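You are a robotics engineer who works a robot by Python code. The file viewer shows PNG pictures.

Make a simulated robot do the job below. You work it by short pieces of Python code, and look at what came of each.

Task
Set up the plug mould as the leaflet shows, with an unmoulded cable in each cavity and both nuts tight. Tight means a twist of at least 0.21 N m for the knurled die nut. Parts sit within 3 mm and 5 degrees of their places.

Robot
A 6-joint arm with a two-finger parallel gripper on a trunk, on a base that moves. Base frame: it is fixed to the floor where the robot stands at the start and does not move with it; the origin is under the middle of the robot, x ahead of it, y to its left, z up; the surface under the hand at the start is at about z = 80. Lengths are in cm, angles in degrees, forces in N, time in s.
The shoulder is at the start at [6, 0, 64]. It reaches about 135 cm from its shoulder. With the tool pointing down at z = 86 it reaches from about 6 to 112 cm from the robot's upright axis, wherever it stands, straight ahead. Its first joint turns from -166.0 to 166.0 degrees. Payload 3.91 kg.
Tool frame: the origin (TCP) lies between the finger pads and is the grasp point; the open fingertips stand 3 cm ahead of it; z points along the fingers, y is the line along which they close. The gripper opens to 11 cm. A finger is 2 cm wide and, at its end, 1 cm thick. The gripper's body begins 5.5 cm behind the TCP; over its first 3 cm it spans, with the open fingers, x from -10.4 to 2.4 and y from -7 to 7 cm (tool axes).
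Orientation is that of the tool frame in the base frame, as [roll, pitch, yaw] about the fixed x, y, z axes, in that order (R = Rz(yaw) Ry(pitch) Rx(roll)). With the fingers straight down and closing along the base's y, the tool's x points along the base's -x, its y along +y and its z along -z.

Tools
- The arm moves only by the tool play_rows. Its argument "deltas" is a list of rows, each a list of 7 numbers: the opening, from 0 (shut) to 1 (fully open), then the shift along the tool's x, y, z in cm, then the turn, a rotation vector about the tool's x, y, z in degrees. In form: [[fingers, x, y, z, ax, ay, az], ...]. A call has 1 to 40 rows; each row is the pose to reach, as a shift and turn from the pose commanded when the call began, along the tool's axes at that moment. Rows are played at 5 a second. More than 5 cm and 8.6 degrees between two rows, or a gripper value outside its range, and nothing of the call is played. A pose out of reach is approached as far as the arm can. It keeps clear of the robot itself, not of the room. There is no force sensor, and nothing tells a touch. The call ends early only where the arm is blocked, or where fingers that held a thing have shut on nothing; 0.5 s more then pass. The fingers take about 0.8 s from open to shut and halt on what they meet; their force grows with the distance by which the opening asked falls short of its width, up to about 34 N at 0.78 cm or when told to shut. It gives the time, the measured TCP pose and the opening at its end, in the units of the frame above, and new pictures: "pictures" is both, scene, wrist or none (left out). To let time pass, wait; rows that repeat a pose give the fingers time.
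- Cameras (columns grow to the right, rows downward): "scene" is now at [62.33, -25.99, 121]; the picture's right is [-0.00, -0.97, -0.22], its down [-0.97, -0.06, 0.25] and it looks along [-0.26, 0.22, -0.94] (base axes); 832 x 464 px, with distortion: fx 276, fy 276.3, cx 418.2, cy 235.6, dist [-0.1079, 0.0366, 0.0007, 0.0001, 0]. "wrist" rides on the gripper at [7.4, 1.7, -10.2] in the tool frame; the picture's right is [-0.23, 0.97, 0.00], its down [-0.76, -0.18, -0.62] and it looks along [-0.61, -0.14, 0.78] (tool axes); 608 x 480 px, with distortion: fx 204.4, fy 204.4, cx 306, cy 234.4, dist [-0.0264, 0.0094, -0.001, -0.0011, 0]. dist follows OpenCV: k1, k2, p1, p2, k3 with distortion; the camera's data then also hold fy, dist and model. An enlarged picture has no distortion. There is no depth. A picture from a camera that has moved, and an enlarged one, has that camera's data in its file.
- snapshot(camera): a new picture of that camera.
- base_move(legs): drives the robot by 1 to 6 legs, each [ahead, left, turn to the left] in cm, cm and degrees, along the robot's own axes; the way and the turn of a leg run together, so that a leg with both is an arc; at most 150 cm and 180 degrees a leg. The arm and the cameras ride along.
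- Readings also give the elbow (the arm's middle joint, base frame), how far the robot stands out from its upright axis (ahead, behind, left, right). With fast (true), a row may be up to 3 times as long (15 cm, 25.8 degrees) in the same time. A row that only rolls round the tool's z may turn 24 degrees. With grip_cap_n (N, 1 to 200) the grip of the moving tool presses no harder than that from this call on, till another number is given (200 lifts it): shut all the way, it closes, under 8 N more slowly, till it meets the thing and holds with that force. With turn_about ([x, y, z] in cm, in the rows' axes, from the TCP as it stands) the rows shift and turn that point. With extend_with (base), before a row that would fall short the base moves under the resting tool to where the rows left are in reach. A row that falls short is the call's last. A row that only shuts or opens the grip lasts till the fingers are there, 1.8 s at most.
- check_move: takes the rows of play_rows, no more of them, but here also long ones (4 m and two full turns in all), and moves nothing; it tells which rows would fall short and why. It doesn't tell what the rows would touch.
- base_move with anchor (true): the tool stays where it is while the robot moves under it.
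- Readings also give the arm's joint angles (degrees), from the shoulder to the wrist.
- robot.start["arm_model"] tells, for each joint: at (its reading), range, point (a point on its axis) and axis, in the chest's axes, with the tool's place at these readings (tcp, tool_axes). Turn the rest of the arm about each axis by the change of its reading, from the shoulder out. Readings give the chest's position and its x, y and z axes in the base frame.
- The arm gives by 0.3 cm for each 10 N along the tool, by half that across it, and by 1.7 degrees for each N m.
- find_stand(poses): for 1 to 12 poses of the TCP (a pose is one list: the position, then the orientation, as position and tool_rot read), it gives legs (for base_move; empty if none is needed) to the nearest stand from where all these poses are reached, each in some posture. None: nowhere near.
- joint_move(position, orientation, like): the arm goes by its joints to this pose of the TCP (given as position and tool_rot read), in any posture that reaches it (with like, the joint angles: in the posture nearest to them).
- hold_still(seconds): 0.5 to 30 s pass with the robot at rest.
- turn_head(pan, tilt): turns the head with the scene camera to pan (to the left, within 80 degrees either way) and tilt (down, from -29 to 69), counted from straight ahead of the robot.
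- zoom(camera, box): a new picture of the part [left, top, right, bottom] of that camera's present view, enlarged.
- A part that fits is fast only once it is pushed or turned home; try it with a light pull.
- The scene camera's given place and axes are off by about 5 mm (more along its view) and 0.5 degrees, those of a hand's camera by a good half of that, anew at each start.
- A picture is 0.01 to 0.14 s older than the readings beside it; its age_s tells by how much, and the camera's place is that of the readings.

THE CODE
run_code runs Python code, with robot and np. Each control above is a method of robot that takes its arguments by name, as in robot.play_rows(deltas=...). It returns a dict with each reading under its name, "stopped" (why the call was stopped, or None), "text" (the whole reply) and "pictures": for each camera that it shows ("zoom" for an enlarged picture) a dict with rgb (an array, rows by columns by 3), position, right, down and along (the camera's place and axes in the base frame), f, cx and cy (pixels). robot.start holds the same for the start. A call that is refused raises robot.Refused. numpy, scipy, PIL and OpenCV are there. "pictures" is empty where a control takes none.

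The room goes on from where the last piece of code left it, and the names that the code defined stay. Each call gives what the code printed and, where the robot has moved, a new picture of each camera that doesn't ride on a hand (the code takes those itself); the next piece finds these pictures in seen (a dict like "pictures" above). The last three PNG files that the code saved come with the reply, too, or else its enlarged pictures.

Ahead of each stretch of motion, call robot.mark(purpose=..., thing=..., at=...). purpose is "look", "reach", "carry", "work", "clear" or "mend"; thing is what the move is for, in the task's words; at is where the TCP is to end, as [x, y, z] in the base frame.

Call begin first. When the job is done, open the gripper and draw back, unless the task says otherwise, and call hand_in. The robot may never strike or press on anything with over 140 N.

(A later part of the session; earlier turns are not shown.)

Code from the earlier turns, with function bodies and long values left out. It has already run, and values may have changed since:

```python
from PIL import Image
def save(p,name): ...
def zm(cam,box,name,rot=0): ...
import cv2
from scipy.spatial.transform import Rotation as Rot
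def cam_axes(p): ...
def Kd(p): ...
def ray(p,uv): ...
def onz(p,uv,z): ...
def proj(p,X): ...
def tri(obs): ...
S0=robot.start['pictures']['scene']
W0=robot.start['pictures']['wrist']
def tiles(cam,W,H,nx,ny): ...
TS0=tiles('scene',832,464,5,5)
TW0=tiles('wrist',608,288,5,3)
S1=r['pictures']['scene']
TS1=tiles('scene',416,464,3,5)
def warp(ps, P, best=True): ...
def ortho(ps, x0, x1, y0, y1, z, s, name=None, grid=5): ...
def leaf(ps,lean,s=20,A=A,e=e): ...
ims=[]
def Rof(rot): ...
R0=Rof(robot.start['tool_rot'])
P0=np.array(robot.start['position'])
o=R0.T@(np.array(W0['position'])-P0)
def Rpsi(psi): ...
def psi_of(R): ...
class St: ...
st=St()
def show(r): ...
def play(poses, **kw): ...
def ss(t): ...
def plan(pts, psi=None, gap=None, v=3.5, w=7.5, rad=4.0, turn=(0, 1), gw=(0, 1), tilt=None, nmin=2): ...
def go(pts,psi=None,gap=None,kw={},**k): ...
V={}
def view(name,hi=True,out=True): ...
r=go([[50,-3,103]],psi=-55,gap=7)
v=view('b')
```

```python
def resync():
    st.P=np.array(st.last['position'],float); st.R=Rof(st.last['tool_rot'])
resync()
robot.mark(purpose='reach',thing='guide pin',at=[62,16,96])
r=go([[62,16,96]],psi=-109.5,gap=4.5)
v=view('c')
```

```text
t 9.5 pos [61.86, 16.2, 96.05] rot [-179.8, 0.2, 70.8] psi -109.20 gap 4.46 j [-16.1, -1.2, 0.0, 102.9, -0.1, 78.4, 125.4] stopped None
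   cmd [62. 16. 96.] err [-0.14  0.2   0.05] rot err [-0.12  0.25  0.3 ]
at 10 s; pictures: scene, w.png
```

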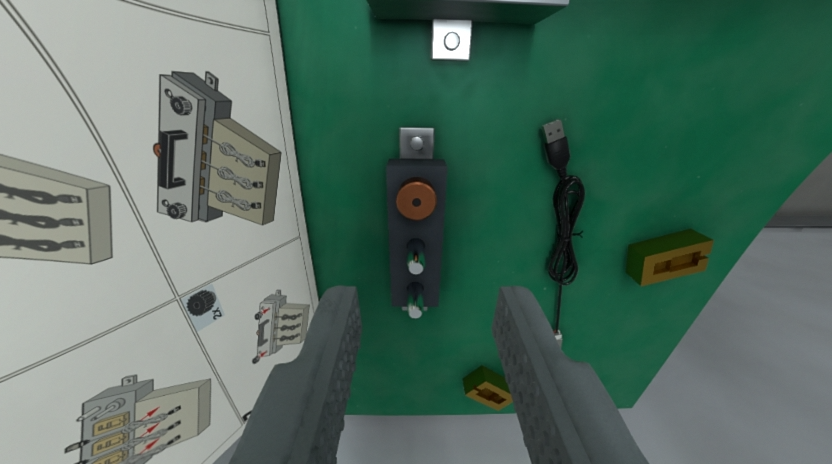

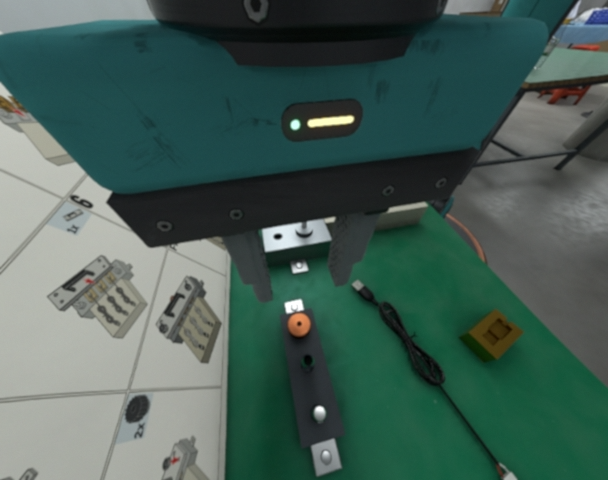

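```python
pz=zm('scene',[200,385,300,440],'z1.png')
zm('scene',[330,230,500,325],'z2.png')
A=np.array([61.7,-9.6,80.0]); B=np.array([77.4,30.0,80.0])
e=(B-A)/np.linalg.norm(B-A); nb=np.array([e[1],-e[0],0])
Image.fromarray(leaf([V['b']['W']]+V['b']['TW'],30,28,A,e)).save('l.png')
```

```text
at 10 s; pictures: z1.png, z2.png, l.png
```

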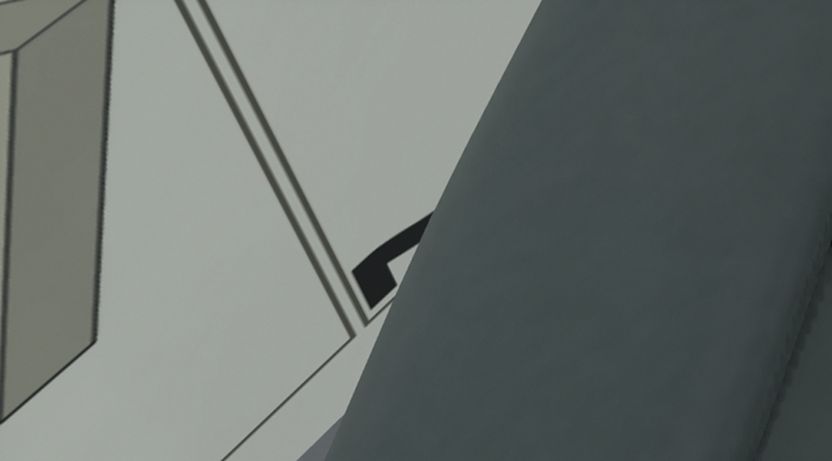

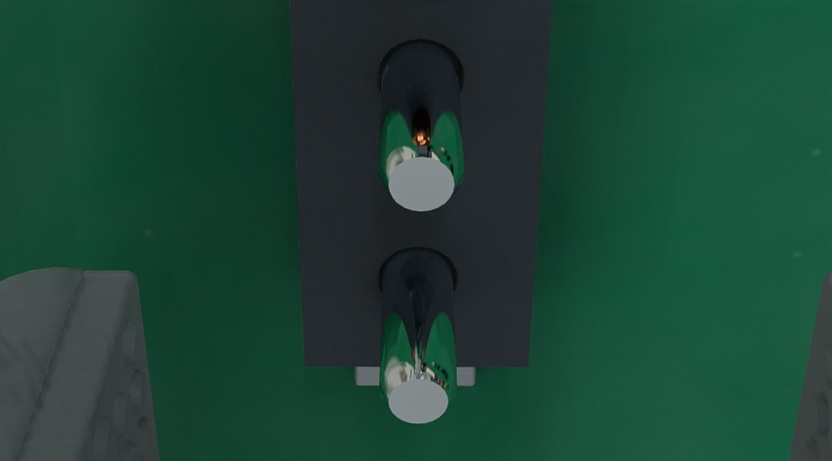

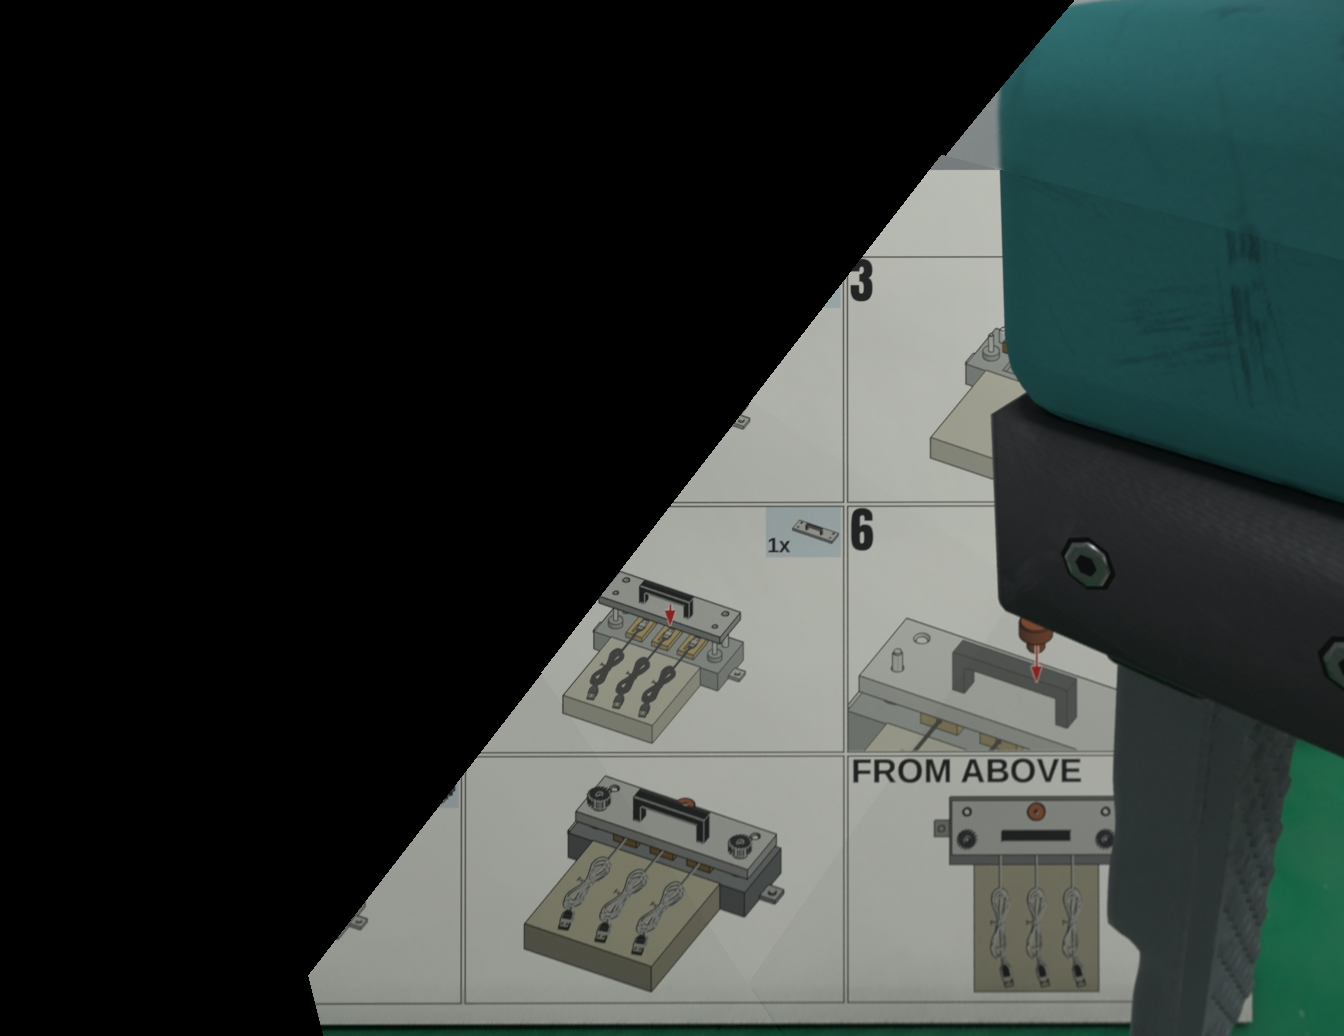

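```python
from scipy.optimize import least_squares
from scipy.sparse import lil_matrix
import time
HE={'S':np.zeros(6),'W':np.zeros(6)}; DV={}
def corr(p,cam,vn,HEx=None,dv=None):
    h=(HEx or HE)[cam]; d=DV.get(vn,np.zeros(6)) if dv is None else dv
    R=cam_axes(p); o=np.array(p['position'],float)+R@h[:3]; R=R@Rot.from_rotvec(h[3:],degrees=True).as_matrix()
    D=Rot.from_rotvec(d[3:],degrees=True).as_matrix(); P=V[vn]['P']
    o=P+d[:3]+D@(o-P); R=D@R
    q=dict(p); q.update(position=o,right=R[:,0],down=R[:,1],along=R[:,2]); return q
def pics(vn,cam): 
    v=V[vn]; return [corr(p,cam,vn) for p in [v[cam]]+v.get('T'+cam,[])+v.get('Z'+cam,[])]
def warpg(ps,P):
    # like warp, but each tile's gain is matched to the whole picture
    H,W,_=P.shape; out=np.zeros((H,W,3),np.float32); base=None
    p0=ps[0]; c=(P.reshape(-1,3)-p0['position'])@cam_axes(p0); 
    xn=(c[:,0]/c[:,2]).reshape(H,W).astype(np.float32); yn=(c[:,1]/c[:,2]).reshape(H,W).astype(np.float32); ok=(c[:,2]>0).reshape(H,W)
    for p in ps:
        if p.get('dist') is not None:
            uv=proj(p,P.reshape(-1,3)).reshape(H,W,2).astype(np.float32); u=np.ascontiguousarray(uv[...,0]); w_=np.ascontiguousarray(uv[...,1])
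        else: u=xn*np.float32(p['f'])+np.float32(p['cx']); w_=yn*np.float32(p['f'])+np.float32(p['cy'])
        h,w,_=p['rgb'].shape; m=ok&(u>=1)&(u<=w-2)&(w_>=1)&(w_<=h-2)
        if not m.any(): continue
        im=cv2.remap(np.ascontiguousarray(p['rgb']),u,w_,cv2.INTER_CUBIC).astype(np.float32)
        if base is None: base=im; bm=m; out[m]=im[m]
        else:
            mm=m&bm; g=base[mm].mean()/max(im[mm].mean(),1) if mm.sum()>20 else 1
            out[m]=im[m]*g
    return np.clip(out,0,255).astype(np.uint8)
def grid_plane(O,e1,e2,r1,r2,s):
    a=np.arange(r1[0],r1[1],np.sign(r1[1]-r1[0])/s); b=np.arange(r2[0],r2[1],np.sign(r2[1]-r2[0])/s)
    Bb,Aa=np.meshgrid(b,a,indexing='ij'); return np.array(O)+Aa[...,None]*np.array(e1)+Bb[...,None]*np.array(e2)
def match_plane(G,keys,half,srch,nfeat=120,thr=0.85,blur=1.2,hp=12,mind=25,tol=1.5):
    ims={};cams={};val={}
    for k in keys:
        ps=pics(*k); im=warpg(ps,G); g=cv2.cvtColor(im,cv2.COLOR_RGB2GRAY).astype(np.float32)
        val[k]=cv2.erode((im.sum(2)>0).astype(np.uint8),np.ones((2*half+2*hp+1,)*2,np.uint8))
        ims[k]=cv2.GaussianBlur(g,(0,0),blur)-cv2.GaussianBlur(g,(0,0),hp); cams[k]=ps[0]
    H,W=G.shape[:2]; du=G[0,1]-G[0,0]; dv=G[1,0]-G[0,0]
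    def nrm(k,u,v):
        c=(G[0,0]+du*u+dv*v-cams[k]['position'])@cam_axes(cams[k]); return c[:2]/c[2]
    tracks=[]; used=np.ones((H,W),np.uint8); m=half+srch+1
    used[:m]=0;used[-m:]=0;used[:,:m]=0;used[:,-m:]=0
    for k in keys:
        f=cv2.goodFeaturesToTrack(np.clip(ims[k],-25,25),nfeat,0.0005,mind,mask=val[k]*used,blockSize=half)
        if f is None: continue
        f=f.reshape(-1,2).astype(int); T=[{k:(u,v)} for u,v in f]
        for k2 in keys:
            if k2==k: continue
            src=[];dst=[];idx=[]
            for i,(u,v) in enumerate(f):
                if not val[k2][v,u]: continue
                c=cv2.matchTemplate(ims[k2][v-half-srch:v+half+srch+1,u-half-srch:u+half+srch+1],ims[k][v-half:v+half+1,u-half:u+half+1],cv2.TM_CCOEFF_NORMED)
                _,mx,_,(x,y)=cv2.minMaxLoc(c)
                if mx<thr or x in(0,2*srch) or y in(0,2*srch): continue
                gr=np.array([c[y,x+1]-c[y,x-1],c[y+1,x]-c[y-1,x]])/2
                hxy=(c[y+1,x+1]+c[y-1,x-1]-c[y+1,x-1]-c[y-1,x+1])/4
                Hs=np.array([[c[y,x+1]+c[y,x-1]-2*mx,hxy],[hxy,c[y+1,x]+c[y-1,x]-2*mx]]); ev=np.linalg.eigvalsh(-Hs)
                if ev[0]<0.15*ev[1] or ev[0]<=0: continue
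                d=-np.linalg.solve(Hs,gr)
                src.append((u,v));dst.append((u+x-srch+d[0],v+y-srch+d[1]));idx.append(i)
            if len(src)<7: continue
            Hm,inl=cv2.findHomography(np.float32(src),np.float32(dst),cv2.RANSAC,tol)
            if Hm is None or inl.sum()<7: continue
            for i,d,o in zip(idx,dst,inl.ravel()):
                if o: T[i][k2]=d
        for t in T:
            if len(t)>1:
                tracks.append({kk:nrm(kk,*uv) for kk,uv in t.items()}); cv2.circle(used,tuple(int(a) for a in t[k]),mind//2,0,-1)
    from collections import Counter
    print(len(tracks),dict(Counter(k for t in tracks for k in t)))
    return tracks,ims
t0=time.time()
up=np.array([0,0,1.])*np.cos(np.radians(30))+nb*0.5
GL=grid_plane(A,e,up,(44,-2),(30,-1),25)
keys=[('c','S'),('c','W'),('b','S'),('b','W'),('a','W'),('a','S')]
TL,ims=match_plane(GL,keys,20,40,thr=0.8)
GT=grid_plane([0,0,80],[0,1,0],[1,0,0],(50,-60),(80,15),14)
TT,ims=match_plane(GT,keys,16,26,nfeat=500,thr=0.7,blur=1.5,hp=8,mind=20)
print(time.time()-t0)
Image.fromarray(np.clip(ims[('b','S')]*12+128,0,255).astype(np.uint8)).save('t.png')
```

```text
298 {('c', 'S'): 154, ('b', 'S'): 148, ('a', 'W'): 277, ('c', 'W'): 147, ('b', 'W'): 197, ('a', 'S'): 41}
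343 {('c', 'S'): 111, ('b', 'W'): 103, ('a', 'W'): 110, ('c', 'W'): 70, ('b', 'S'): 204, ('a', 'S'): 233}
9.49429965019226
at 10 s; pictures: t.png
```

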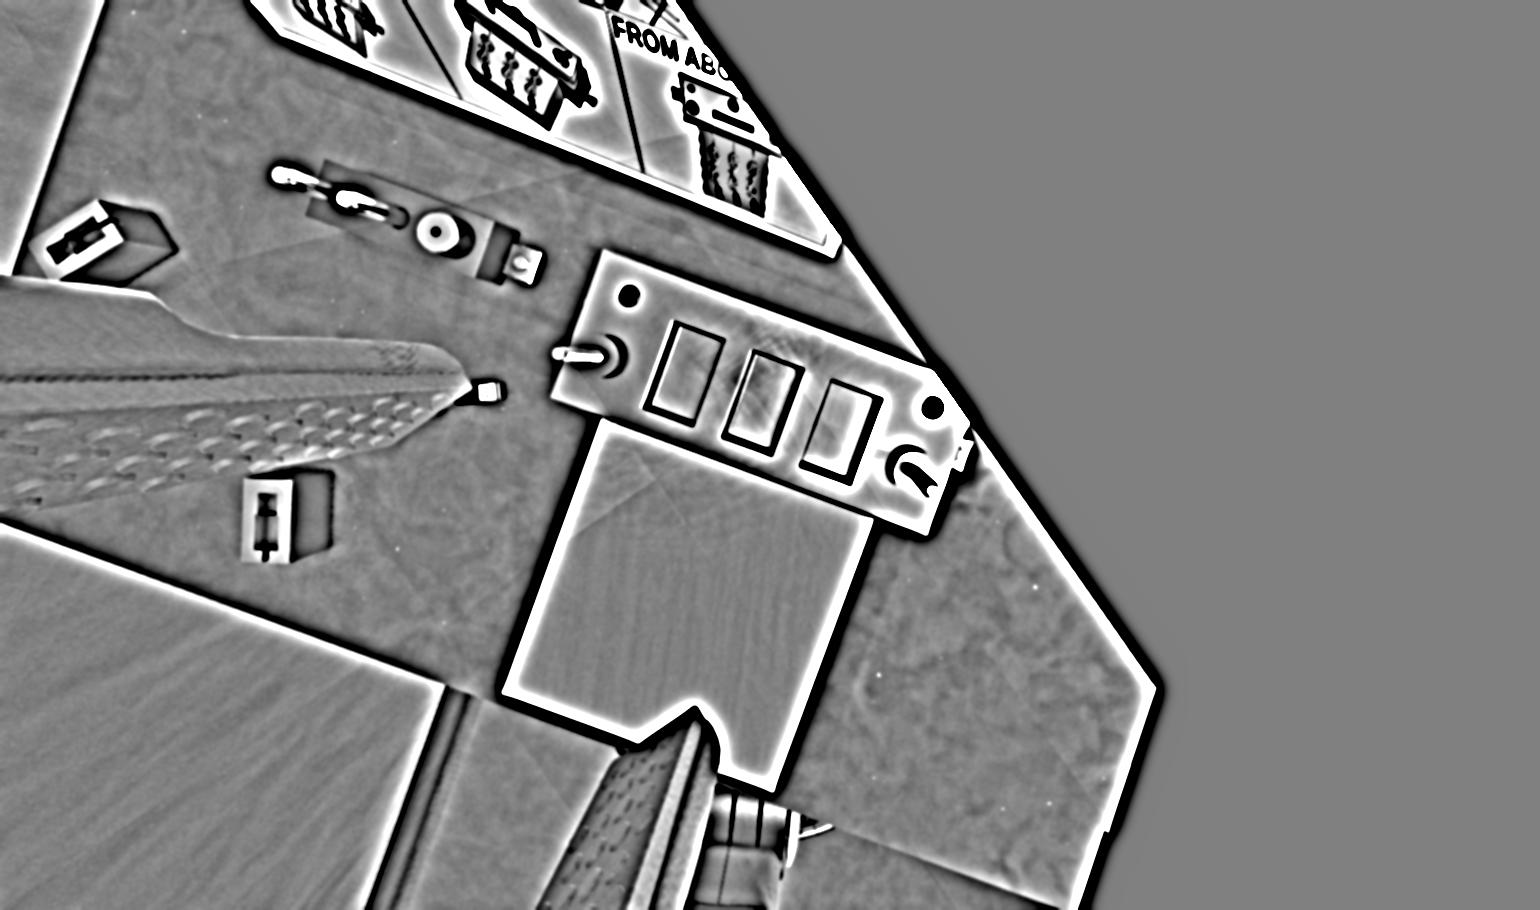

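```python
for vn,v in V.items():
    for cam in 'SW':
        p=v[cam]; print(vn,cam,v['R'].T@(p['position']-v['P']),Rot.from_matrix(v['R'].T@cam_axes(p)).as_euler('xyz',degrees=True))
    print('  rel',cam_axes(v['W']).T@(v['S']['position']-v['W']['position']),Rot.from_matrix(cam_axes(v['W']).T@cam_axes(v['S'])).as_euler('xyz',degrees=True))
PL={'T':80.0,'L':np.array([0.,21.6,30.])}
def leaf_plane(L):
    e=np.array([np.sin(np.radians(L[1])),np.cos(np.radians(L[1])),0]); nb=np.array([e[1],-e[0],0])
    up=np.array([0,0,1.])*np.cos(np.radians(L[2]))+nb*np.sin(np.radians(L[2]))
    return np.array([61.7,-9.6,80.0])+nb*L[0],e,up
def BA(sets,sp=0.04,sr=0.1,sig=0.001):
    vns=sorted({k[0] for _,T in sets for t in T for k in t}); keys=[(vn,c) for vn in vns for c in 'SW']
    ti=[];ki=[];nn=[];pl=[];n=0
    for nm,T in sets:
        for t in T:
            for k,x in t.items(): ti.append(n);ki.append(keys.index(k));nn.append(np.r_[x,1]/np.linalg.norm(np.r_[x,1]));pl.append(nm=='L')
            n+=1
    ti,ki,nn,pl=map(np.array,(ti,ki,nn,pl))
    def res(x,raw=False):
        H={'S':x[:6],'W':x[6:12]}; O=[];R=[]
        for vn,c in keys:
            i=vns.index(vn); q=corr(V[vn][c],c,vn,H,x[16+6*i:22+6*i]); O.append(q['position']);R.append(np.array([q['right'],q['down'],q['along']]).T)
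        O=np.array(O)[ki];R=np.array(R)[ki]; d=np.einsum('nij,nj->ni',R,nn)
        A_,e_,up_=leaf_plane(x[13:16]); nl=np.cross(e_,up_)
        N=np.where(pl[:,None],nl,[0,0,1.]); D=np.where(pl,nl@A_,x[12])
        t=(D-(N*O).sum(1))/(N*d).sum(1)
        M=(np.eye(3)-d[:,:,None]*d[:,None,:])/(t*t)[:,None,None]
        Aa=np.zeros((n,3,3));bb=np.zeros((n,3))
        np.add.at(Aa,ti,M+10*N[:,:,None]*N[:,None,:]); np.add.at(bb,ti,np.einsum('nij,nj->ni',M,O)+10*N*D[:,None])
        X=np.linalg.solve(Aa,bb[...,None])[...,0][ti]-O; X/=np.linalg.norm(X,axis=1)[:,None]
        r=(X-d)/sig
        if raw: return np.linalg.norm(r,axis=1)
        a=np.linalg.norm(r,axis=1)+1e-9; r=r*(np.sqrt(np.log1p(a*a))/a)[:,None]
        pr=[x[:3]/0.5,x[3:6]/0.5,x[6:9]/0.3,x[9:12]/0.3,(x[16:].reshape(-1,6)/np.array([sp]*3+[sr]*3)).ravel()]
        return np.concatenate([r.ravel()*0.7]+pr+[f(H) for f in EXTRA])
    x0=np.r_[HE['S'],HE['W'],PL['T'],PL['L'],np.concatenate([DV.get(vn,np.zeros(6)) for vn in vns])]
    s=least_squares(res,x0,max_nfev=60); x=s.x; sd=np.sqrt(np.diag(np.linalg.inv(s.jac.T@s.jac)))
    HE['S'],HE['W'],PL['T'],PL['L']=x[:6],x[6:12],x[12],x[13:16]
    for i,vn in enumerate(vns): DV[vn]=x[16+6*i:22+6*i]
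    a=res(x,True)
    print('HE',HE,'\nsd',sd[:16],'\n',PL)
    for vn in vns: print(vn,DV[vn],[ (c,int((ki==keys.index((vn,c))).sum()),round(float(np.median(a[ki==keys.index((vn,c))]))*sig*1000,2)) for c in 'SW' if (ki==keys.index((vn,c))).any()])
EXTRA=[]
BA([('L',TL),('T',TT)],sig=0.004)
BA([('L',TL),('T',TT)])
GL=grid_plane(*leaf_plane(PL['L']),(44,-2),(30,-1),25)
TL,ims=match_plane(GL,keys,20,10,thr=0.85)
GT=grid_plane([0,0,PL['T']],[0,1,0],[1,0,0],(50,-60),(80,15),14)
TT,ims=match_plane(GT,keys,16,6,nfeat=500,thr=0.75,blur=1.5,hp=8,mind=20,tol=1)
BA([('L',TL),('T',TT)],sig=0.0006)
```

```text
a S [-6.26 -0.   -3.59] [-27.88   0.1  -90.08]
a W [  7.43   1.67 -10.14] [-38.73   0.13 103.06]
  rel [ 1.44  6.6  13.69] [-65.88  -8.   169.55]
b S [-6.23 -0.01 -3.55] [-28.05   0.04 -90.09]
b W [  7.47   1.72 -10.3 ] [-38.55   0.08 103.12]
  rel [ 1.42  6.53 13.85] [-65.86  -8.09 169.53]
c S [-6.39  0.04 -3.54] [-27.97   0.09 -89.93]
c W [  7.33   1.75 -10.07] [-38.62   0.02 103.22]
  rel [ 1.47  6.66 13.69] [-65.85  -8.08 169.59]
HE {'S': array([-0.62, -0.12, -0.02, -0.52,  0.65, -0.18]), 'W': array([ 0.2 ,  0.01, -0.01, -0.35,  0.07,  0.17])} 
sd [0.12 0.14 0.21 0.11 0.13 0.2  0.16 0.18 0.21 0.12 0.16 0.18 0.26 0.16 0.28 0.22] 
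 {'T': np.float64(79.73390777196592), 'L': array([-0.26, 21.26, 30.01])}
a [-0.   -0.    0.02  0.02  0.02 -0.02] [('S', 274, 1.01), ('W', 387, 0.48)]
b [ 0.01  0.01 -0.04  0.01  0.03  0.02] [('S', 352, 0.62), ('W', 300, 0.73)]
c [-0.01 -0.01  0.02 -0.05  0.04  0.01] [('S', 265, 0.44), ('W', 217, 0.59)]
HE {'S': array([-0.69, -0.17, -0.1 , -0.46,  0.71, -0.19]), 'W': array([ 0.31,  0.05,  0.05, -0.5 ,  0.03,  0.12])} 
sd [0.08 0.11 0.16 0.06 0.09 0.13 0.1  0.12 0.16 0.06 0.11 0.12 0.19 0.11 0.16 0.07] 
 {'T': np.float64(79.83375735442475), 'L': array([-0.28, 21.33, 30.01])}
a [ 0.01  0.01  0.04 -0.07  0.09  0.02] [('S', 274, 0.9), ('W', 387, 0.37)]
b [-0.01  0.   -0.06  0.01  0.03  0.01] [('S', 352, 0.55), ('W', 300, 0.58)]
c [ 0.01 -0.01  0.01 -0.17 -0.01 -0.02] [('S', 265, 0.4), ('W', 217, 0.51)]
269 {('c', 'S'): 127, ('b', 'S'): 139, ('a', 'W'): 259, ('c', 'W'): 136, ('b', 'W'): 186, ('a', 'S'): 34}
195 {('c', 'S'): 51, ('b', 'S'): 100, ('a', 'S'): 138, ('c', 'W'): 35, ('b', 'W'): 50, ('a', 'W'): 64}
HE {'S': array([-0.69, -0.17, -0.15, -0.38,  0.69, -0.16]), 'W': array([ 0.35,  0.06,  0.06, -0.61,  0.02,  0.15])} 
sd [0.07 0.09 0.12 0.06 0.08 0.11 0.08 0.09 0.13 0.06 0.09 0.1  0.15 0.09 0.14 0.06] 
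 {'T': np.float64(79.8643942458174), 'L': array([-0.3 , 21.4 , 29.95])}
a [ 0.02  0.01  0.06 -0.13  0.17  0.07] [('S', 172, 0.76), ('W', 323, 0.25)]
b [-0.04  0.01 -0.06 -0.02  0.01 -0.  ] [('S', 239, 0.43), ('W', 236, 0.45)]
c [ 0.02 -0.02  0.01 -0.24 -0.06 -0.06] [('S', 178, 0.36), ('W', 171, 0.54)]
at 10 s; pictures: none, as the robot has not moved
```

```python
NOM={}
def set_nom():
    for c in 'SW':
        NOM[c]=(np.mean([v['R'].T@(v[c]['position']-v['P']) for v in V.values()],0),Rot.from_matrix([v['R'].T@cam_axes(v[c]) for v in V.values()]).mean().as_matrix())
set_nom(); NOM['S']=(np.array([-11+10*np.sin(np.radians(28)),0,NOM['S'][0][2]]),NOM['S'][1])
def tool0(vn):
    v=V[vn]
    if 'P0' not in v:
        R=Rot.from_matrix([v['R']]+[cam_axes(v[c])@NOM[c][1].T for c in 'SW']).mean().as_matrix()
        P=np.mean([v['P']]+[v[c]['position']-R@NOM[c][0] for c in 'SW'],0); v['P0'],v['R0']=P,R
    return v['P0'],v['R0']
def tool(vn,dv=None):
    P,R=tool0(vn); d=DV.get(vn,np.zeros(6)) if dv is None else dv
    return P+d[:3],Rot.from_rotvec(d[3:],degrees=True).as_matrix()@R
def cam_tool(cam,HEx=None):
    h=(HEx or HE)[cam]; o,R=NOM[cam]
    return o+R@h[:3],R@Rot.from_rotvec(h[3:],degrees=True).as_matrix()
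def corr(p,cam,vn,HEx=None,dv=None):
    o,R=cam_tool(cam,HEx)
    if vn is not None:
        P,Rt=tool(vn,dv); o=P+Rt@o; R=Rt@R
    q=dict(p); q.update(position=o,right=R[:,0],down=R[:,1],along=R[:,2]); return q
BA([('L',TL),('T',TT)],sig=0.0004,sp=0.035,sr=0.05)
for vn,v in V.items():
    P,R=tool(vn); print(vn,v['P'],tool0(vn)[0],P,Rot.from_matrix(R@v['R'].T).as_rotvec(degrees=True))
print(cam_tool('S')[0],cam_tool('W')[0])
def tpics(vn,cam):
    v=V[vn]; return [corr(p,cam,None) for p in [v[cam]]+v.get('T'+cam,[])+v.get('Z'+cam,[])]
def gridim(im,r1,r2,s,step=1,col=(255,255,0),al=0.3):
    ov=im.copy(); s1=np.sign(r1[1]-r1[0]); s2=np.sign(r2[1]-r2[0]); lab=[]
    for a in np.arange(np.ceil(min(r1)/step)*step,max(r1),step):
        u=int(round((a-r1[0])*s*s1)); cv2.line(ov,(u,0),(u,im.shape[0]),col,1); lab.append(('%g'%round(a,2),(u+2,12)))
    for b in np.arange(np.ceil(min(r2)/step)*step,max(r2),step):
        u=int(round((b-r2[0])*s*s2)); cv2.line(ov,(0,u),(im.shape[1],u),col,1); lab.append(('%g'%round(b,2),(2,u-2)))
    out=cv2.addWeighted(ov,al,im,1-al,0)
    for t,p in lab: cv2.putText(out,t,p,0,0.4,col,1)
    return out
def pview(ps,O,e1,e2,r1,r2,s,step=1,gam=1.0):
    im=warpg(ps,grid_plane(O,e1,e2,r1,r2,s))
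    if gam!=1: im=(255*(im/255.)**gam).astype(np.uint8)
    return gridim(im,r1,r2,s,step) if step else im
def sv(ims,name,ax=1):
    if isinstance(ims,list):
        if ax==1: h=max(i.shape[0] for i in ims); ims=np.hstack([np.pad(i,((0,h-i.shape[0]),(0,0),(0,0))) for i in ims])
        else: w=max(i.shape[1] for i in ims); ims=np.vstack([np.pad(i,((0,0),(0,w-i.shape[1]),(0,0))) for i in ims])
    Image.fromarray(ims).save(name)
sv([pview(tpics('c',c),[0,0,3],[0,1,0],[1,0,0],(4.5,-4.5),(-2,2),100,gam=0.7) for c in 'SW'],'t.png',0)
```

```text
HE {'S': array([-0.67, -0.19, -0.09, -0.78,  0.68, -0.02]), 'W': array([ 0.11,  0.03, -0.09, -0.35,  0.08,  0.37])} 
sd [0.06 0.07 0.08 0.04 0.06 0.1  0.07 0.07 0.1  0.04 0.08 0.09 0.1  0.06 0.12 0.04] 
 {'T': np.float64(79.69924174377873), 'L': array([-0.38, 21.67, 30.02])}
a [ 0.03 -0.    0.01 -0.05  0.07  0.02] [('S', 172, 0.9), ('W', 323, 0.2)]
b [-0.05  0.03 -0.01 -0.03  0.01 -0.01] [('S', 239, 0.44), ('W', 236, 0.38)]
c [ 0.02 -0.03 -0.01 -0.08 -0.04 -0.01] [('S', 178, 0.55), ('W', 171, 0.55)]
a [ 53.9  -28.16 117.4 ] [ 53.88 -28.17 117.4 ] [ 53.92 -28.17 117.41] [-0.04  0.01  0.05]
b [ 49.8   -3.   103.11] [ 49.77  -2.96 103.15] [ 49.72  -2.93 103.14] [0.03 0.02 0.01]
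c [61.86 16.2  96.05] [61.86 16.14 96.01] [61.88 16.11 96.  ] [-0.06 -0.03 -0.07]
[-6.51  0.67 -3.55] [  7.42   1.83 -10.26]
at 10 s; pictures: t.png
```

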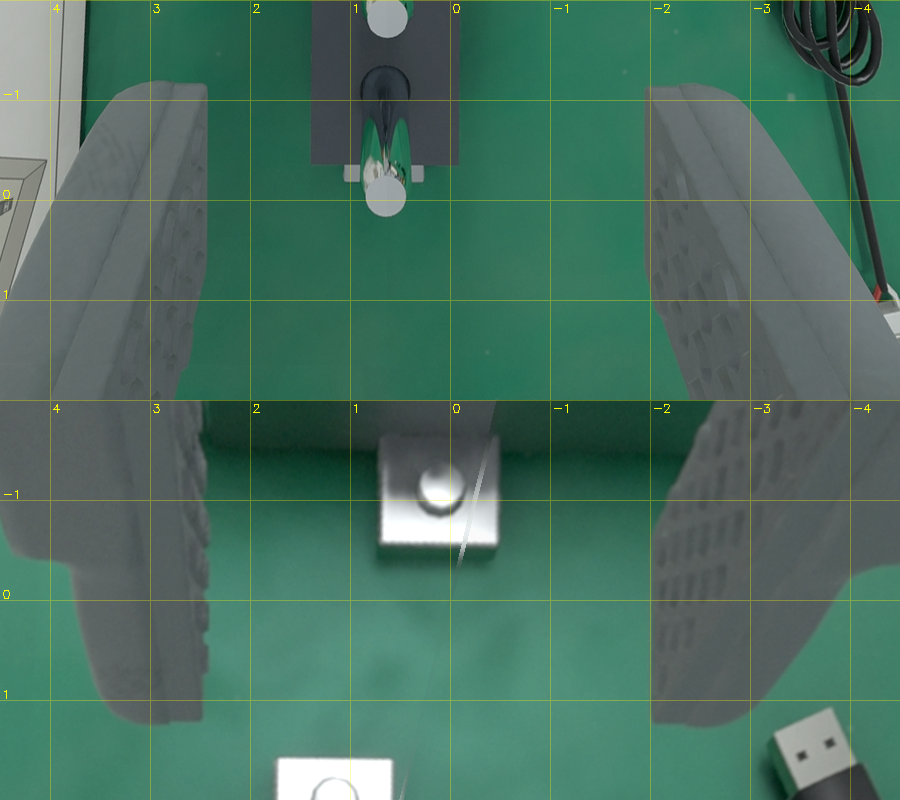

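```python
def nrm_of(cam,X):
    o,R=cam_tool(cam); c=R.T@(np.array(X,float)-o); return c/np.linalg.norm(c)
FT={'S':[nrm_of('S',[-1.15,2.43,3]),nrm_of('S',[-1.13,-1.95,3])],'W':[nrm_of('W',[1.20,2.47,3]),nrm_of('W',[1.23,-2.01,3])]}
def ftips(H=None,z=3.0):
    q={}
    for c in 'SW':
        o,R=cam_tool(c,H); d=np.array(FT[c])@R.T; q[c]=o+d*((z-o[2])/d[:,2])[:,None]
    return q
def fing(H):
    q=ftips(H)
    return np.array([q['S'][:,1].mean()/0.01,q['W'][:,1].mean()/0.015,(q['S'][:,0].mean()+q['W'][:,0].mean())/0.05,(q['S'][0,0]-q['S'][1,0])/0.015,(q['W'][0,0]-q['W'][1,0])/0.02])
EXTRA=[fing]
BA([('L',TL),('T',TT)],sig=0.0004,sp=0.035,sr=0.05); print(ftips())
def scaled(T,ks,kw): return [{k:x*(ks if k[1]=='S' else kw) for k,x in t.items()} for t in T]
for ks,kw in ((1.004,1),(0.996,1),(1,1.004),(1,0.996),(1,1)):
    print('---',ks,kw); BA([('L',scaled(TL,ks,kw)),('T',scaled(TT,ks,kw))],sig=0.0004,sp=0.1,sr=0.1)
print(ftips())
```

```text
HE {'S': array([-0.47, -0.25, -0.09, -0.79,  0.82, -0.33]), 'W': array([-0.16,  0.08, -0.07, -0.34,  0.3 ,  0.11])} 
sd [0.01 0.03 0.07 0.04 0.04 0.06 0.02 0.05 0.05 0.04 0.05 0.05 0.09 0.05 0.07 0.04] 
 {'T': np.float64(79.56112204926185), 'L': array([-0.34, 21.3 , 30.03])}
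a [ 0.02  0.01  0.05 -0.02  0.07  0.03] [('S', 172, 0.92), ('W', 323, 0.19)]
b [-0.04  0.05 -0.01 -0.02  0.    0.  ] [('S', 239, 0.45), ('W', 236, 0.4)]
c [ 0.02 -0.06 -0.03 -0.07 -0.03 -0.  ] [('S', 178, 0.56), ('W', 171, 0.57)]
{'S': array([[-1.21,  2.19,  3.  ],
       [-1.22, -2.18,  3.  ]]), 'W': array([[ 1.21,  2.23,  3.  ],
       [ 1.22, -2.25,  3.  ]])}
--- 1.004 1
HE {'S': array([-0.45, -0.31,  0.16, -0.77,  0.85, -0.24]), 'W': array([-0.18, -0.09,  0.04, -0.4 ,  0.22,  0.15])} 
sd [0.02 0.04 0.09 0.05 0.06 0.08 0.02 0.07 0.06 0.05 0.06 0.07 0.14 0.1  0.1  0.05] 
 {'T': np.float64(79.3363098047724), 'L': array([-0.2, 21.4, 30. ])}
a [-0.01  0.02  0.1  -0.06  0.09  0.04] [('S', 172, 0.91), ('W', 323, 0.22)]
b [-0.03  0.07 -0.02 -0.05  0.02 -0.01] [('S', 239, 0.51), ('W', 236, 0.39)]
c [ 0.05 -0.09 -0.08 -0.11 -0.07  0.  ] [('S', 178, 0.59), ('W', 171, 0.66)]
--- 0.996 1
HE {'S': array([-0.46, -0.26, -0.11, -0.71,  0.83, -0.23]), 'W': array([-0.14,  0.04, -0.01, -0.37,  0.21,  0.15])} 
sd [0.02 0.04 0.09 0.05 0.06 0.08 0.02 0.07 0.07 0.05 0.07 0.07 0.13 0.09 0.1  0.05] 
 {'T': np.float64(79.47457643919888), 'L': array([-0.33, 21.46, 30.07])}
a [ 0.04  0.04  0.11 -0.09  0.22  0.04] [('S', 172, 0.92), ('W', 323, 0.18)]
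b [-0.08  0.05 -0.03 -0.07 -0.04 -0.02] [('S', 239, 0.47), ('W', 236, 0.35)]
c [ 0.04 -0.1  -0.08 -0.18 -0.03 -0.01] [('S', 178, 0.4), ('W', 171, 0.38)]
--- 1 1.004
HE {'S': array([-0.47, -0.22, -0.12, -0.69,  0.88, -0.22]), 'W': array([-0.12,  0.04, -0.  , -0.5 ,  0.18,  0.14])} 
sd [0.02 0.04 0.09 0.05 0.06 0.08 0.02 0.07 0.07 0.05 0.06 0.07 0.13 0.09 0.1  0.05] 
 {'T': np.float64(79.55658556092585), 'L': array([-0.36, 21.42, 30.02])}
a [ 0.06  0.04  0.12 -0.14  0.27  0.05] [('S', 172, 1.06), ('W', 323, 0.18)]
b [-0.09  0.05 -0.03 -0.07 -0.07 -0.01] [('S', 239, 0.34), ('W', 236, 0.3)]
c [ 0.04 -0.1  -0.08 -0.23 -0.05 -0.04] [('S', 178, 0.56), ('W', 171, 0.62)]
--- 1 0.996
HE {'S': array([-0.44, -0.33,  0.14, -0.75,  0.8 , -0.26]), 'W': array([-0.2 , -0.1 ,  0.01, -0.34,  0.27,  0.17])} 
sd [0.02 0.04 0.08 0.05 0.06 0.08 0.02 0.07 0.06 0.05 0.07 0.07 0.13 0.09 0.09 0.05] 
 {'T': np.float64(79.28266434831711), 'L': array([-0.17, 21.41, 29.98])}
a [-0.03  0.03  0.09 -0.04  0.05  0.05] [('S', 172, 0.77), ('W', 323, 0.24)]
b [-0.02  0.07 -0.01 -0.06  0.02 -0.02] [('S', 239, 0.54), ('W', 236, 0.44)]
c [ 0.05 -0.09 -0.08 -0.07 -0.09  0.02] [('S', 178, 0.54), ('W', 171, 0.49)]
--- 1 1
HE {'S': array([-0.45, -0.28,  0.02, -0.72,  0.84, -0.24]), 'W': array([-0.16, -0.03,  0.01, -0.41,  0.22,  0.15])} 
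sd [0.02 0.04 0.09 0.05 0.06 0.08 0.02 0.08 0.07 0.05 0.07 0.07 0.15 0.1  0.1  0.05] 
 {'T': np.float64(79.409929245931), 'L': array([-0.27, 21.44, 30.03])}
a [ 0.02  0.03  0.1  -0.08  0.17  0.05] [('S', 172, 0.9), ('W', 323, 0.19)]
b [-0.06  0.06 -0.02 -0.06 -0.03 -0.01] [('S', 239, 0.41), ('W', 236, 0.36)]
c [ 0.04 -0.09 -0.08 -0.14 -0.06 -0.  ] [('S', 178, 0.53), ('W', 171, 0.57)]
{'S': array([[-1.3 ,  2.15,  3.  ],
       [-1.3 , -2.14,  3.  ]]), 'W': array([[ 1.29,  2.21,  3.  ],
       [ 1.3 , -2.23,  3.  ]])}
at 10 s; pictures: none, as the robot has not moved
```

```python
def tile_shift(p,q):
    h,w,_=p['rgb'].shape
    u,v_=np.meshgrid(np.arange(w),np.arange(h)); d=np.dstack([(u-p['cx'])/p['f'],(v_-p['cy'])/p['f'],np.ones((h,w))])
    q=dict(q);q.update(position=np.zeros(3),right=[1,0,0],down=[0,1,0],along=[0,0,1])
    b=warp([q],d); m=cv2.erode((b.sum(2)>0).astype(np.uint8),np.ones((15,15),np.uint8))
    if m.sum()<5000: return None
    a=cv2.cvtColor(p['rgb'],cv2.COLOR_RGB2GRAY).astype(np.float32); b=cv2.cvtColor(b,cv2.COLOR_RGB2GRAY).astype(np.float32)
    try:
        cc,M=cv2.findTransformECC(a,b,np.eye(2,3,dtype=np.float32),cv2.MOTION_TRANSLATION,(3,50,1e-5),m,7)
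        return round(cc,3),M[:,2]/p['f']*1000
    except Exception as ex: return None
v=V['c']
for p in v['TS']: print(p['f'],p['cx'],p['cy'],tile_shift(p,v['S']))
for p in v['TW']: print(p['f'],p['cx'],p['cy'],tile_shift(p,v['W']))
q=robot.zoom(camera='scene',box=[60,40,400,300])['pictures']['zoom']
for p in v['TS'][:8]: print(tile_shift(p,q))
```

```text
959.0 1556.9 890.5 (0.984, array([-1.27, -1.34], dtype=float32))
1010.0 1621.0 475.1 (0.985, array([-1.3 , -1.35], dtype=float32))
1012.9 1624.5 15.7 (0.971, array([-1.26, -1.31], dtype=float32))
964.9 1563.2 -403.4 (0.976, array([-1.39, -1.18], dtype=float32))
946.9 812.0 879.2 (0.995, array([-0.76, -1.25], dtype=float32))
1019.4 836.5 473.9 (0.988, array([-0.95, -1.34], dtype=float32))
1027.5 838.5 14.5 (0.996, array([-0.96, -1.45], dtype=float32))
955.8 814.6 -395.3 (0.995, array([-1.33, -1.05], dtype=float32))
947.5 35.9 879.5 (0.991, array([-1.06, -1.59], dtype=float32))
1021.7 12.3 473.9 (0.967, array([-1.46, -0.7 ], dtype=float32))
1029.0 10.5 14.5 (0.985, array([-1.08, -1.17], dtype=float32))
956.4 33.3 -395.5 (0.995, array([-0.92, -1.48], dtype=float32))
962.2 -713.9 893.2 (0.98, array([-0.04, -4.42], dtype=float32))
1009.4 -772.2 475.1 (0.969, array([-0.63, -2.28], dtype=float32))
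1012.9 -776.4 15.7 (0.996, array([-1.39, -1.47], dtype=float32))
967.4 -719.4 -405.5 (0.99, array([-1.54, -1.47], dtype=float32))
799.7 1206.4 926.3 (0.971, array([-0.63, -0.63], dtype=float32))
804.6 1216.0 455.7 (0.992, array([-1.45, -1.92], dtype=float32))
802.4 1213.5 -22.9 (0.988, array([-0.99, -1.35], dtype=float32))
798.0 611.8 929.0 (0.985, array([-1.6 , -0.22], dtype=float32))
806.9 615.3 456.9 (0.973, array([-3.4 , -2.46], dtype=float32))
801.8 614.3 -21.9 (0.979, array([-0.98, -2.05], dtype=float32))
797.5 9.0 928.7 (0.996, array([-2.67, -1.43], dtype=float32))
803.4 7.8 456.7 (0.982, array([-1.58, -1.63], dtype=float32))
799.7 8.2 -21.9 (0.979, array([-1.45, -0.83], dtype=float32))
799.1 -590.9 928.9 (0.956, array([-1.55, -1.73], dtype=float32))
801.4 -596.3 455.8 (0.968, array([-1.41, -1.52], dtype=float32))
798.6 -593.3 -22.8 (0.993, array([-2.22, -1.37], dtype=float32))
(0.996, array([-0.44, -0.36], dtype=float32))
(0.997, array([-0.52, -0.31], dtype=float32))
(0.997, array([-0.53, -0.14], dtype=float32))
None
(0.999, array([-0.34, -0.33], dtype=float32))
(0.996, array([-0.36, -0.25], dtype=float32))
(0.998, array([-0.26, -0.27], dtype=float32))
None
at 10 s; pictures: 170_zoom.png
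```

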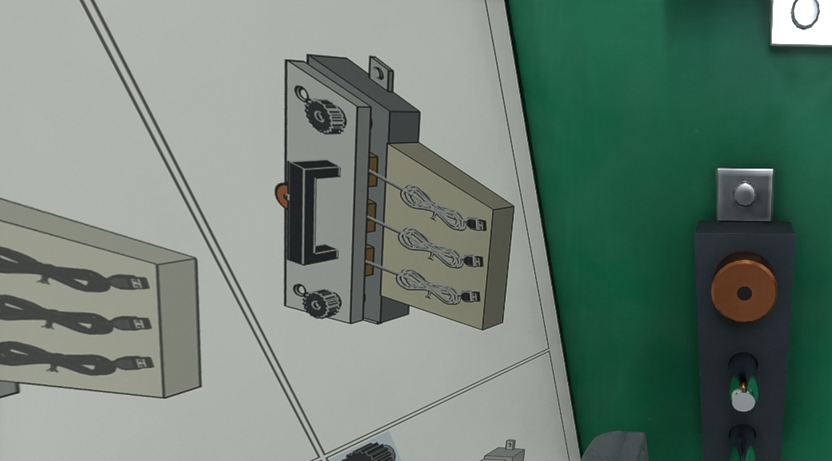

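```python
def corr(p,cam,vn,HEx=None,dv=None):
    o,R=cam_tool(cam,HEx)
    if vn is not None:
        P,Rt=tool(vn,dv); o=P+Rt@o; R=Rt@R
    q=dict(p); q.update(position=o,right=R[:,0],down=R[:,1],along=R[:,2],cx=p['cx']-0.5,cy=p['cy']-0.5); return q
GL=grid_plane(*leaf_plane(PL['L']),(44,-2),(30,-1),25)
TL,ims=match_plane(GL,keys,20,10,thr=0.88)
GT=grid_plane([0,0,PL['T']],[0,1,0],[1,0,0],(50,-60),(80,15),20)
TT,ims=match_plane(GT,keys,16,6,nfeat=1500,thr=0.72,blur=1.5,hp=6,mind=20,tol=1)
BA([('L',TL),('T',TT)],sig=0.0004,sp=0.035,sr=0.05); print(ftips())
TH=-19.5
def NU():
    return np.array([np.cos(np.radians(TH)),np.sin(np.radians(TH)),0]),np.array([-np.sin(np.radians(TH)),np.cos(np.radians(TH)),0])
N,U=NU(); Z=np.array([0,0,1.])
def top(vn,cam,O,hu,hn,s,step=1,gam=1.0,ang=None):
    n,u=(N,U) if ang is None else (np.array([np.cos(np.radians(ang)),np.sin(np.radians(ang)),0]),np.array([-np.sin(np.radians(ang)),np.cos(np.radians(ang)),0]))
    im=pview(pics(vn,cam),O,u,n,(hu,-hu),(hn,-hn),s,step,gam); cv2.putText(im,vn+'.'+cam,(im.shape[1]-70,im.shape[0]-6),0,0.5,(255,80,80),1); return im
sv([top(vn,c,[51.9,-5,82.7],14,6,42) for vn,c in [('b','S'),('b','W'),('a','S')]],'t.png',0)
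sv([top(vn,c,[63.7,19,86],5,2,100) for vn,c in [('c','S'),('c','W'),('b','S')]],'t2.png',0)
```

```text
273 {('c', 'S'): 124, ('b', 'S'): 140, ('a', 'W'): 260, ('c', 'W'): 131, ('b', 'W'): 186, ('a', 'S'): 44}
140 {('c', 'S'): 30, ('b', 'S'): 73, ('c', 'W'): 12, ('a', 'S'): 97, ('a', 'W'): 72, ('b', 'W'): 40}
HE {'S': array([-0.46, -0.31,  0.05, -0.8 ,  0.82, -0.34]), 'W': array([-0.2 , -0.05,  0.03, -0.33,  0.29,  0.12])} 
sd [0.01 0.04 0.09 0.04 0.04 0.06 0.02 0.07 0.06 0.04 0.05 0.05 0.11 0.06 0.07 0.04] 
 {'T': np.float64(79.32839004244025), 'L': array([-0.26, 21.29, 30.05])}
a [ 0.01  0.    0.05 -0.01  0.05  0.05] [('S', 141, 0.9), ('W', 332, 0.2)]
b [-0.03  0.06 -0.01 -0.01  0.01 -0.01] [('S', 213, 0.51), ('W', 226, 0.35)]
c [ 0.02 -0.06 -0.03 -0.06 -0.02 -0.01] [('S', 154, 0.5), ('W', 143, 0.46)]
{'S': array([[-1.33,  2.14,  3.  ],
       [-1.34, -2.12,  3.  ]]), 'W': array([[ 1.33,  2.2 ,  3.  ],
       [ 1.34, -2.23,  3.  ]])}
at 10 s; pictures: t.png, t2.png
```

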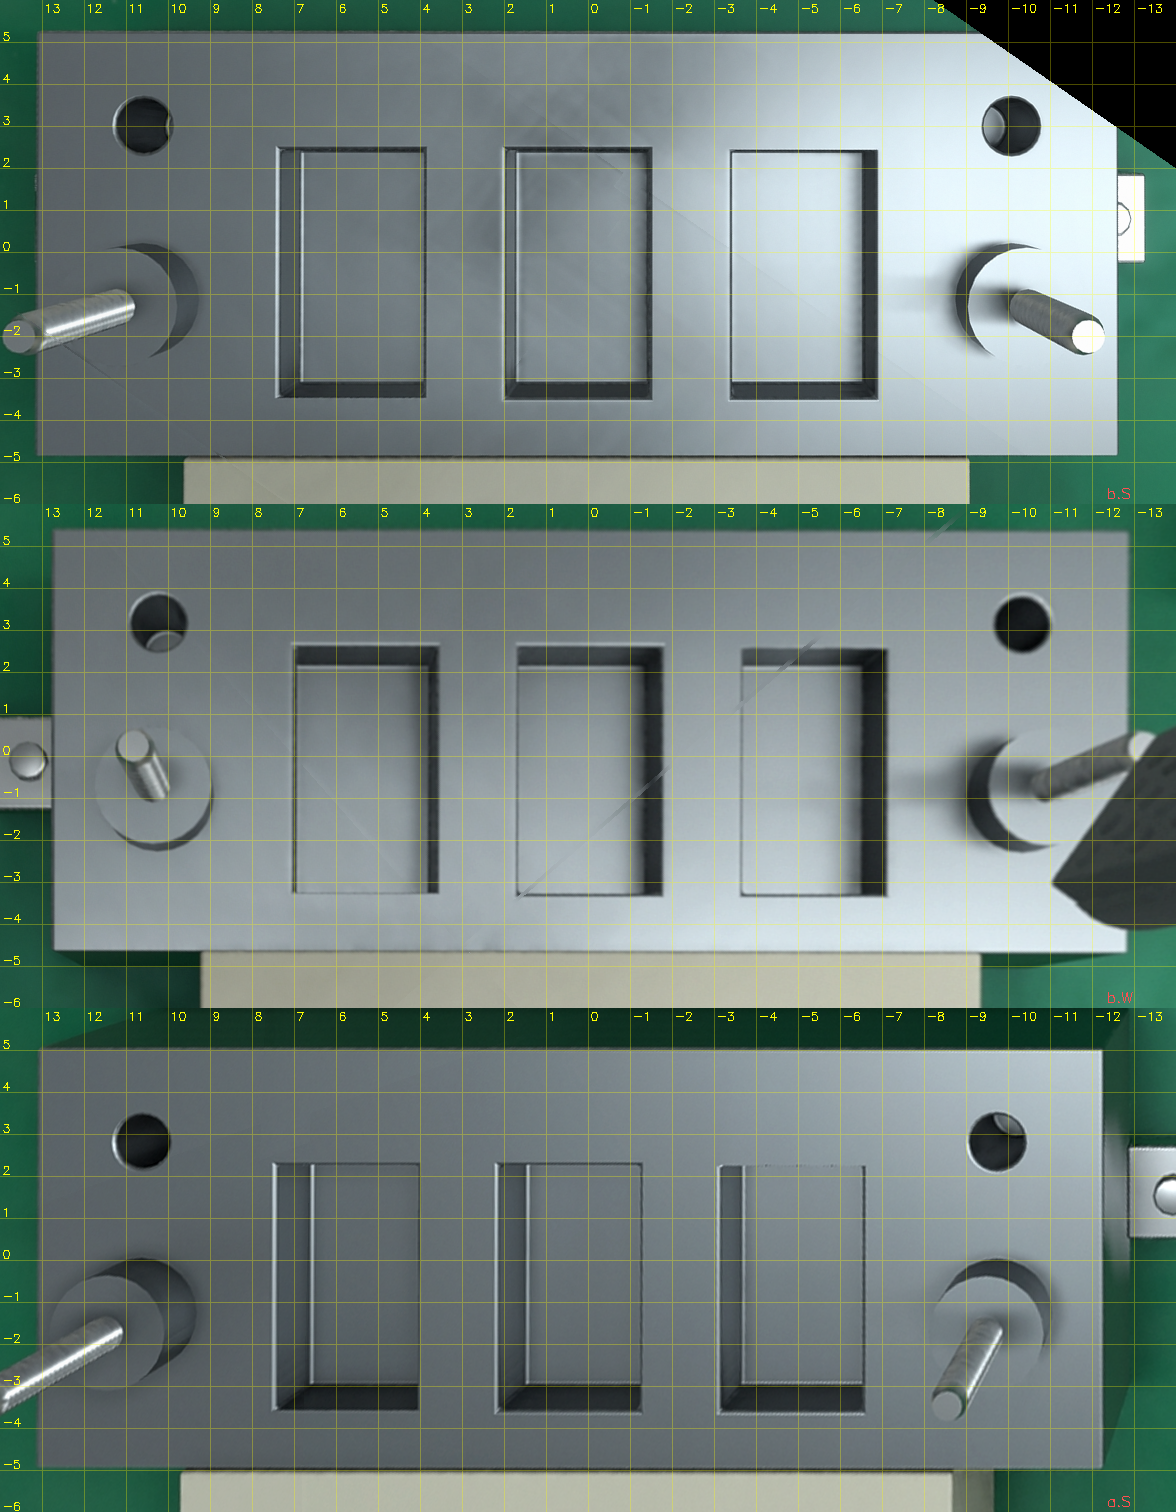

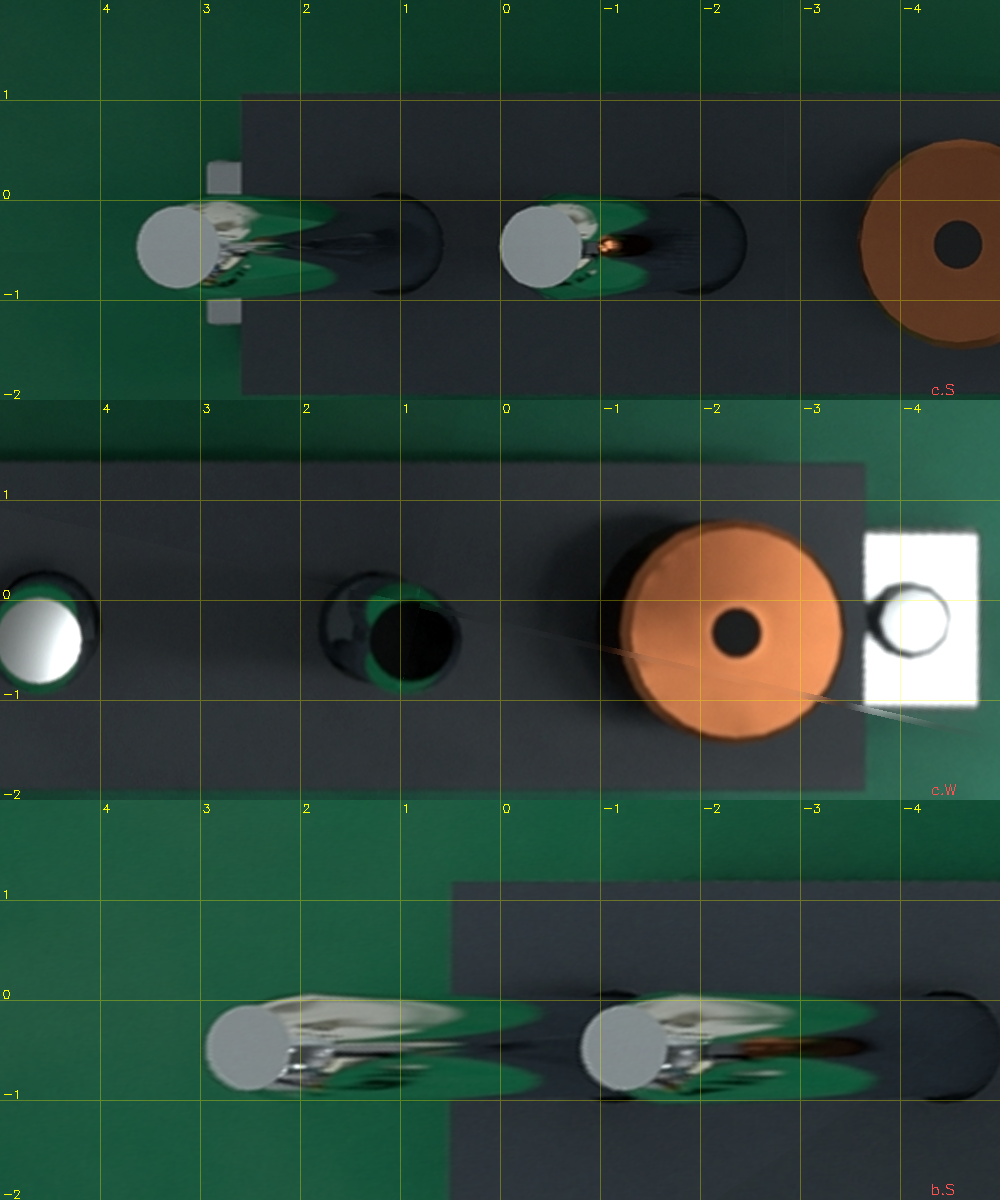

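```python
GT=grid_plane([0,0,78.5],[0,1,0],[1,0,0],(50,-60),(80,15),14)
TT,ims=match_plane(GT,keys,16,14,nfeat=1500,thr=0.7,blur=1.3,hp=6,mind=16,tol=1)
PL['T']=78.5
def fing(H):
    q=ftips(H)
    return np.array([q['S'][:,1].mean()/0.01,q['W'][:,1].mean()/0.015,(q['S'][:,0].mean()+q['W'][:,0].mean())/0.05,(q['S'][0,0]-q['S'][1,0])/0.015,(q['W'][0,0]-q['W'][1,0])/0.02,
      (q['S'][0,1]-q['S'][1,1]-4.49)/0.04,(q['W'][0,1]-q['W'][1,1]-4.49)/0.04])
EXTRA=[fing]
BA([('L',TL),('T',TT)],sig=0.002,sp=0.035,sr=0.05)
BA([('L',TL),('T',TT)],sig=0.0004,sp=0.035,sr=0.05); print(ftips())
sv([pview(tpics(vn,c),[0,0,3],[0,1,0],[1,0,0],(7,-7),(-1.6,1.6),80,gam=0.7) for vn in 'abc' for c in 'SW'],'t.png',0)
```

```text
223 {('c', 'S'): 75, ('b', 'W'): 54, ('a', 'S'): 154, ('b', 'S'): 127, ('c', 'W'): 31, ('a', 'W'): 68}
HE {'S': array([-0.47, -0.17, -0.23, -0.65,  0.82, -0.44]), 'W': array([-0.15,  0.14, -0.14, -0.43,  0.36,  0.01])} 
sd [0.01 0.03 0.05 0.06 0.06 0.07 0.02 0.05 0.04 0.07 0.07 0.07 0.08 0.06 0.12 0.11] 
 {'T': np.float64(79.7907761152717), 'L': array([-0.36, 21.07, 30.  ])}
a [ 0.   -0.01  0.02  0.02  0.04  0.01] [('S', 198, 0.7), ('W', 328, 0.44)]
b [-0.02  0.05 -0.02 -0.02 -0.02  0.05] [('S', 267, 0.72), ('W', 240, 0.71)]
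c [ 0.02 -0.04  0.   -0.01  0.   -0.02] [('S', 199, 0.64), ('W', 162, 0.56)]
HE {'S': array([-0.47, -0.17, -0.23, -0.66,  0.8 , -0.35]), 'W': array([-0.15,  0.16, -0.14, -0.4 ,  0.31,  0.09])} 
sd [0.01 0.03 0.04 0.04 0.04 0.05 0.02 0.04 0.04 0.03 0.05 0.05 0.07 0.04 0.06 0.04] 
 {'T': np.float64(79.75375924714106), 'L': array([-0.44, 21.29, 30.08])}
a [ 0.04 -0.    0.03 -0.    0.14  0.04] [('S', 198, 0.76), ('W', 328, 0.24)]
b [-0.08  0.07 -0.02 -0.07 -0.07  0.01] [('S', 267, 0.6), ('W', 240, 0.61)]
c [ 0.04 -0.07 -0.01 -0.04  0.02 -0.03] [('S', 199, 0.53), ('W', 162, 0.5)]
{'S': array([[-1.11,  2.24,  3.  ],
       [-1.12, -2.22,  3.  ]]), 'W': array([[ 1.13,  2.24,  3.  ],
       [ 1.13, -2.28,  3.  ]])}
at 10 s; pictures: t.png
```

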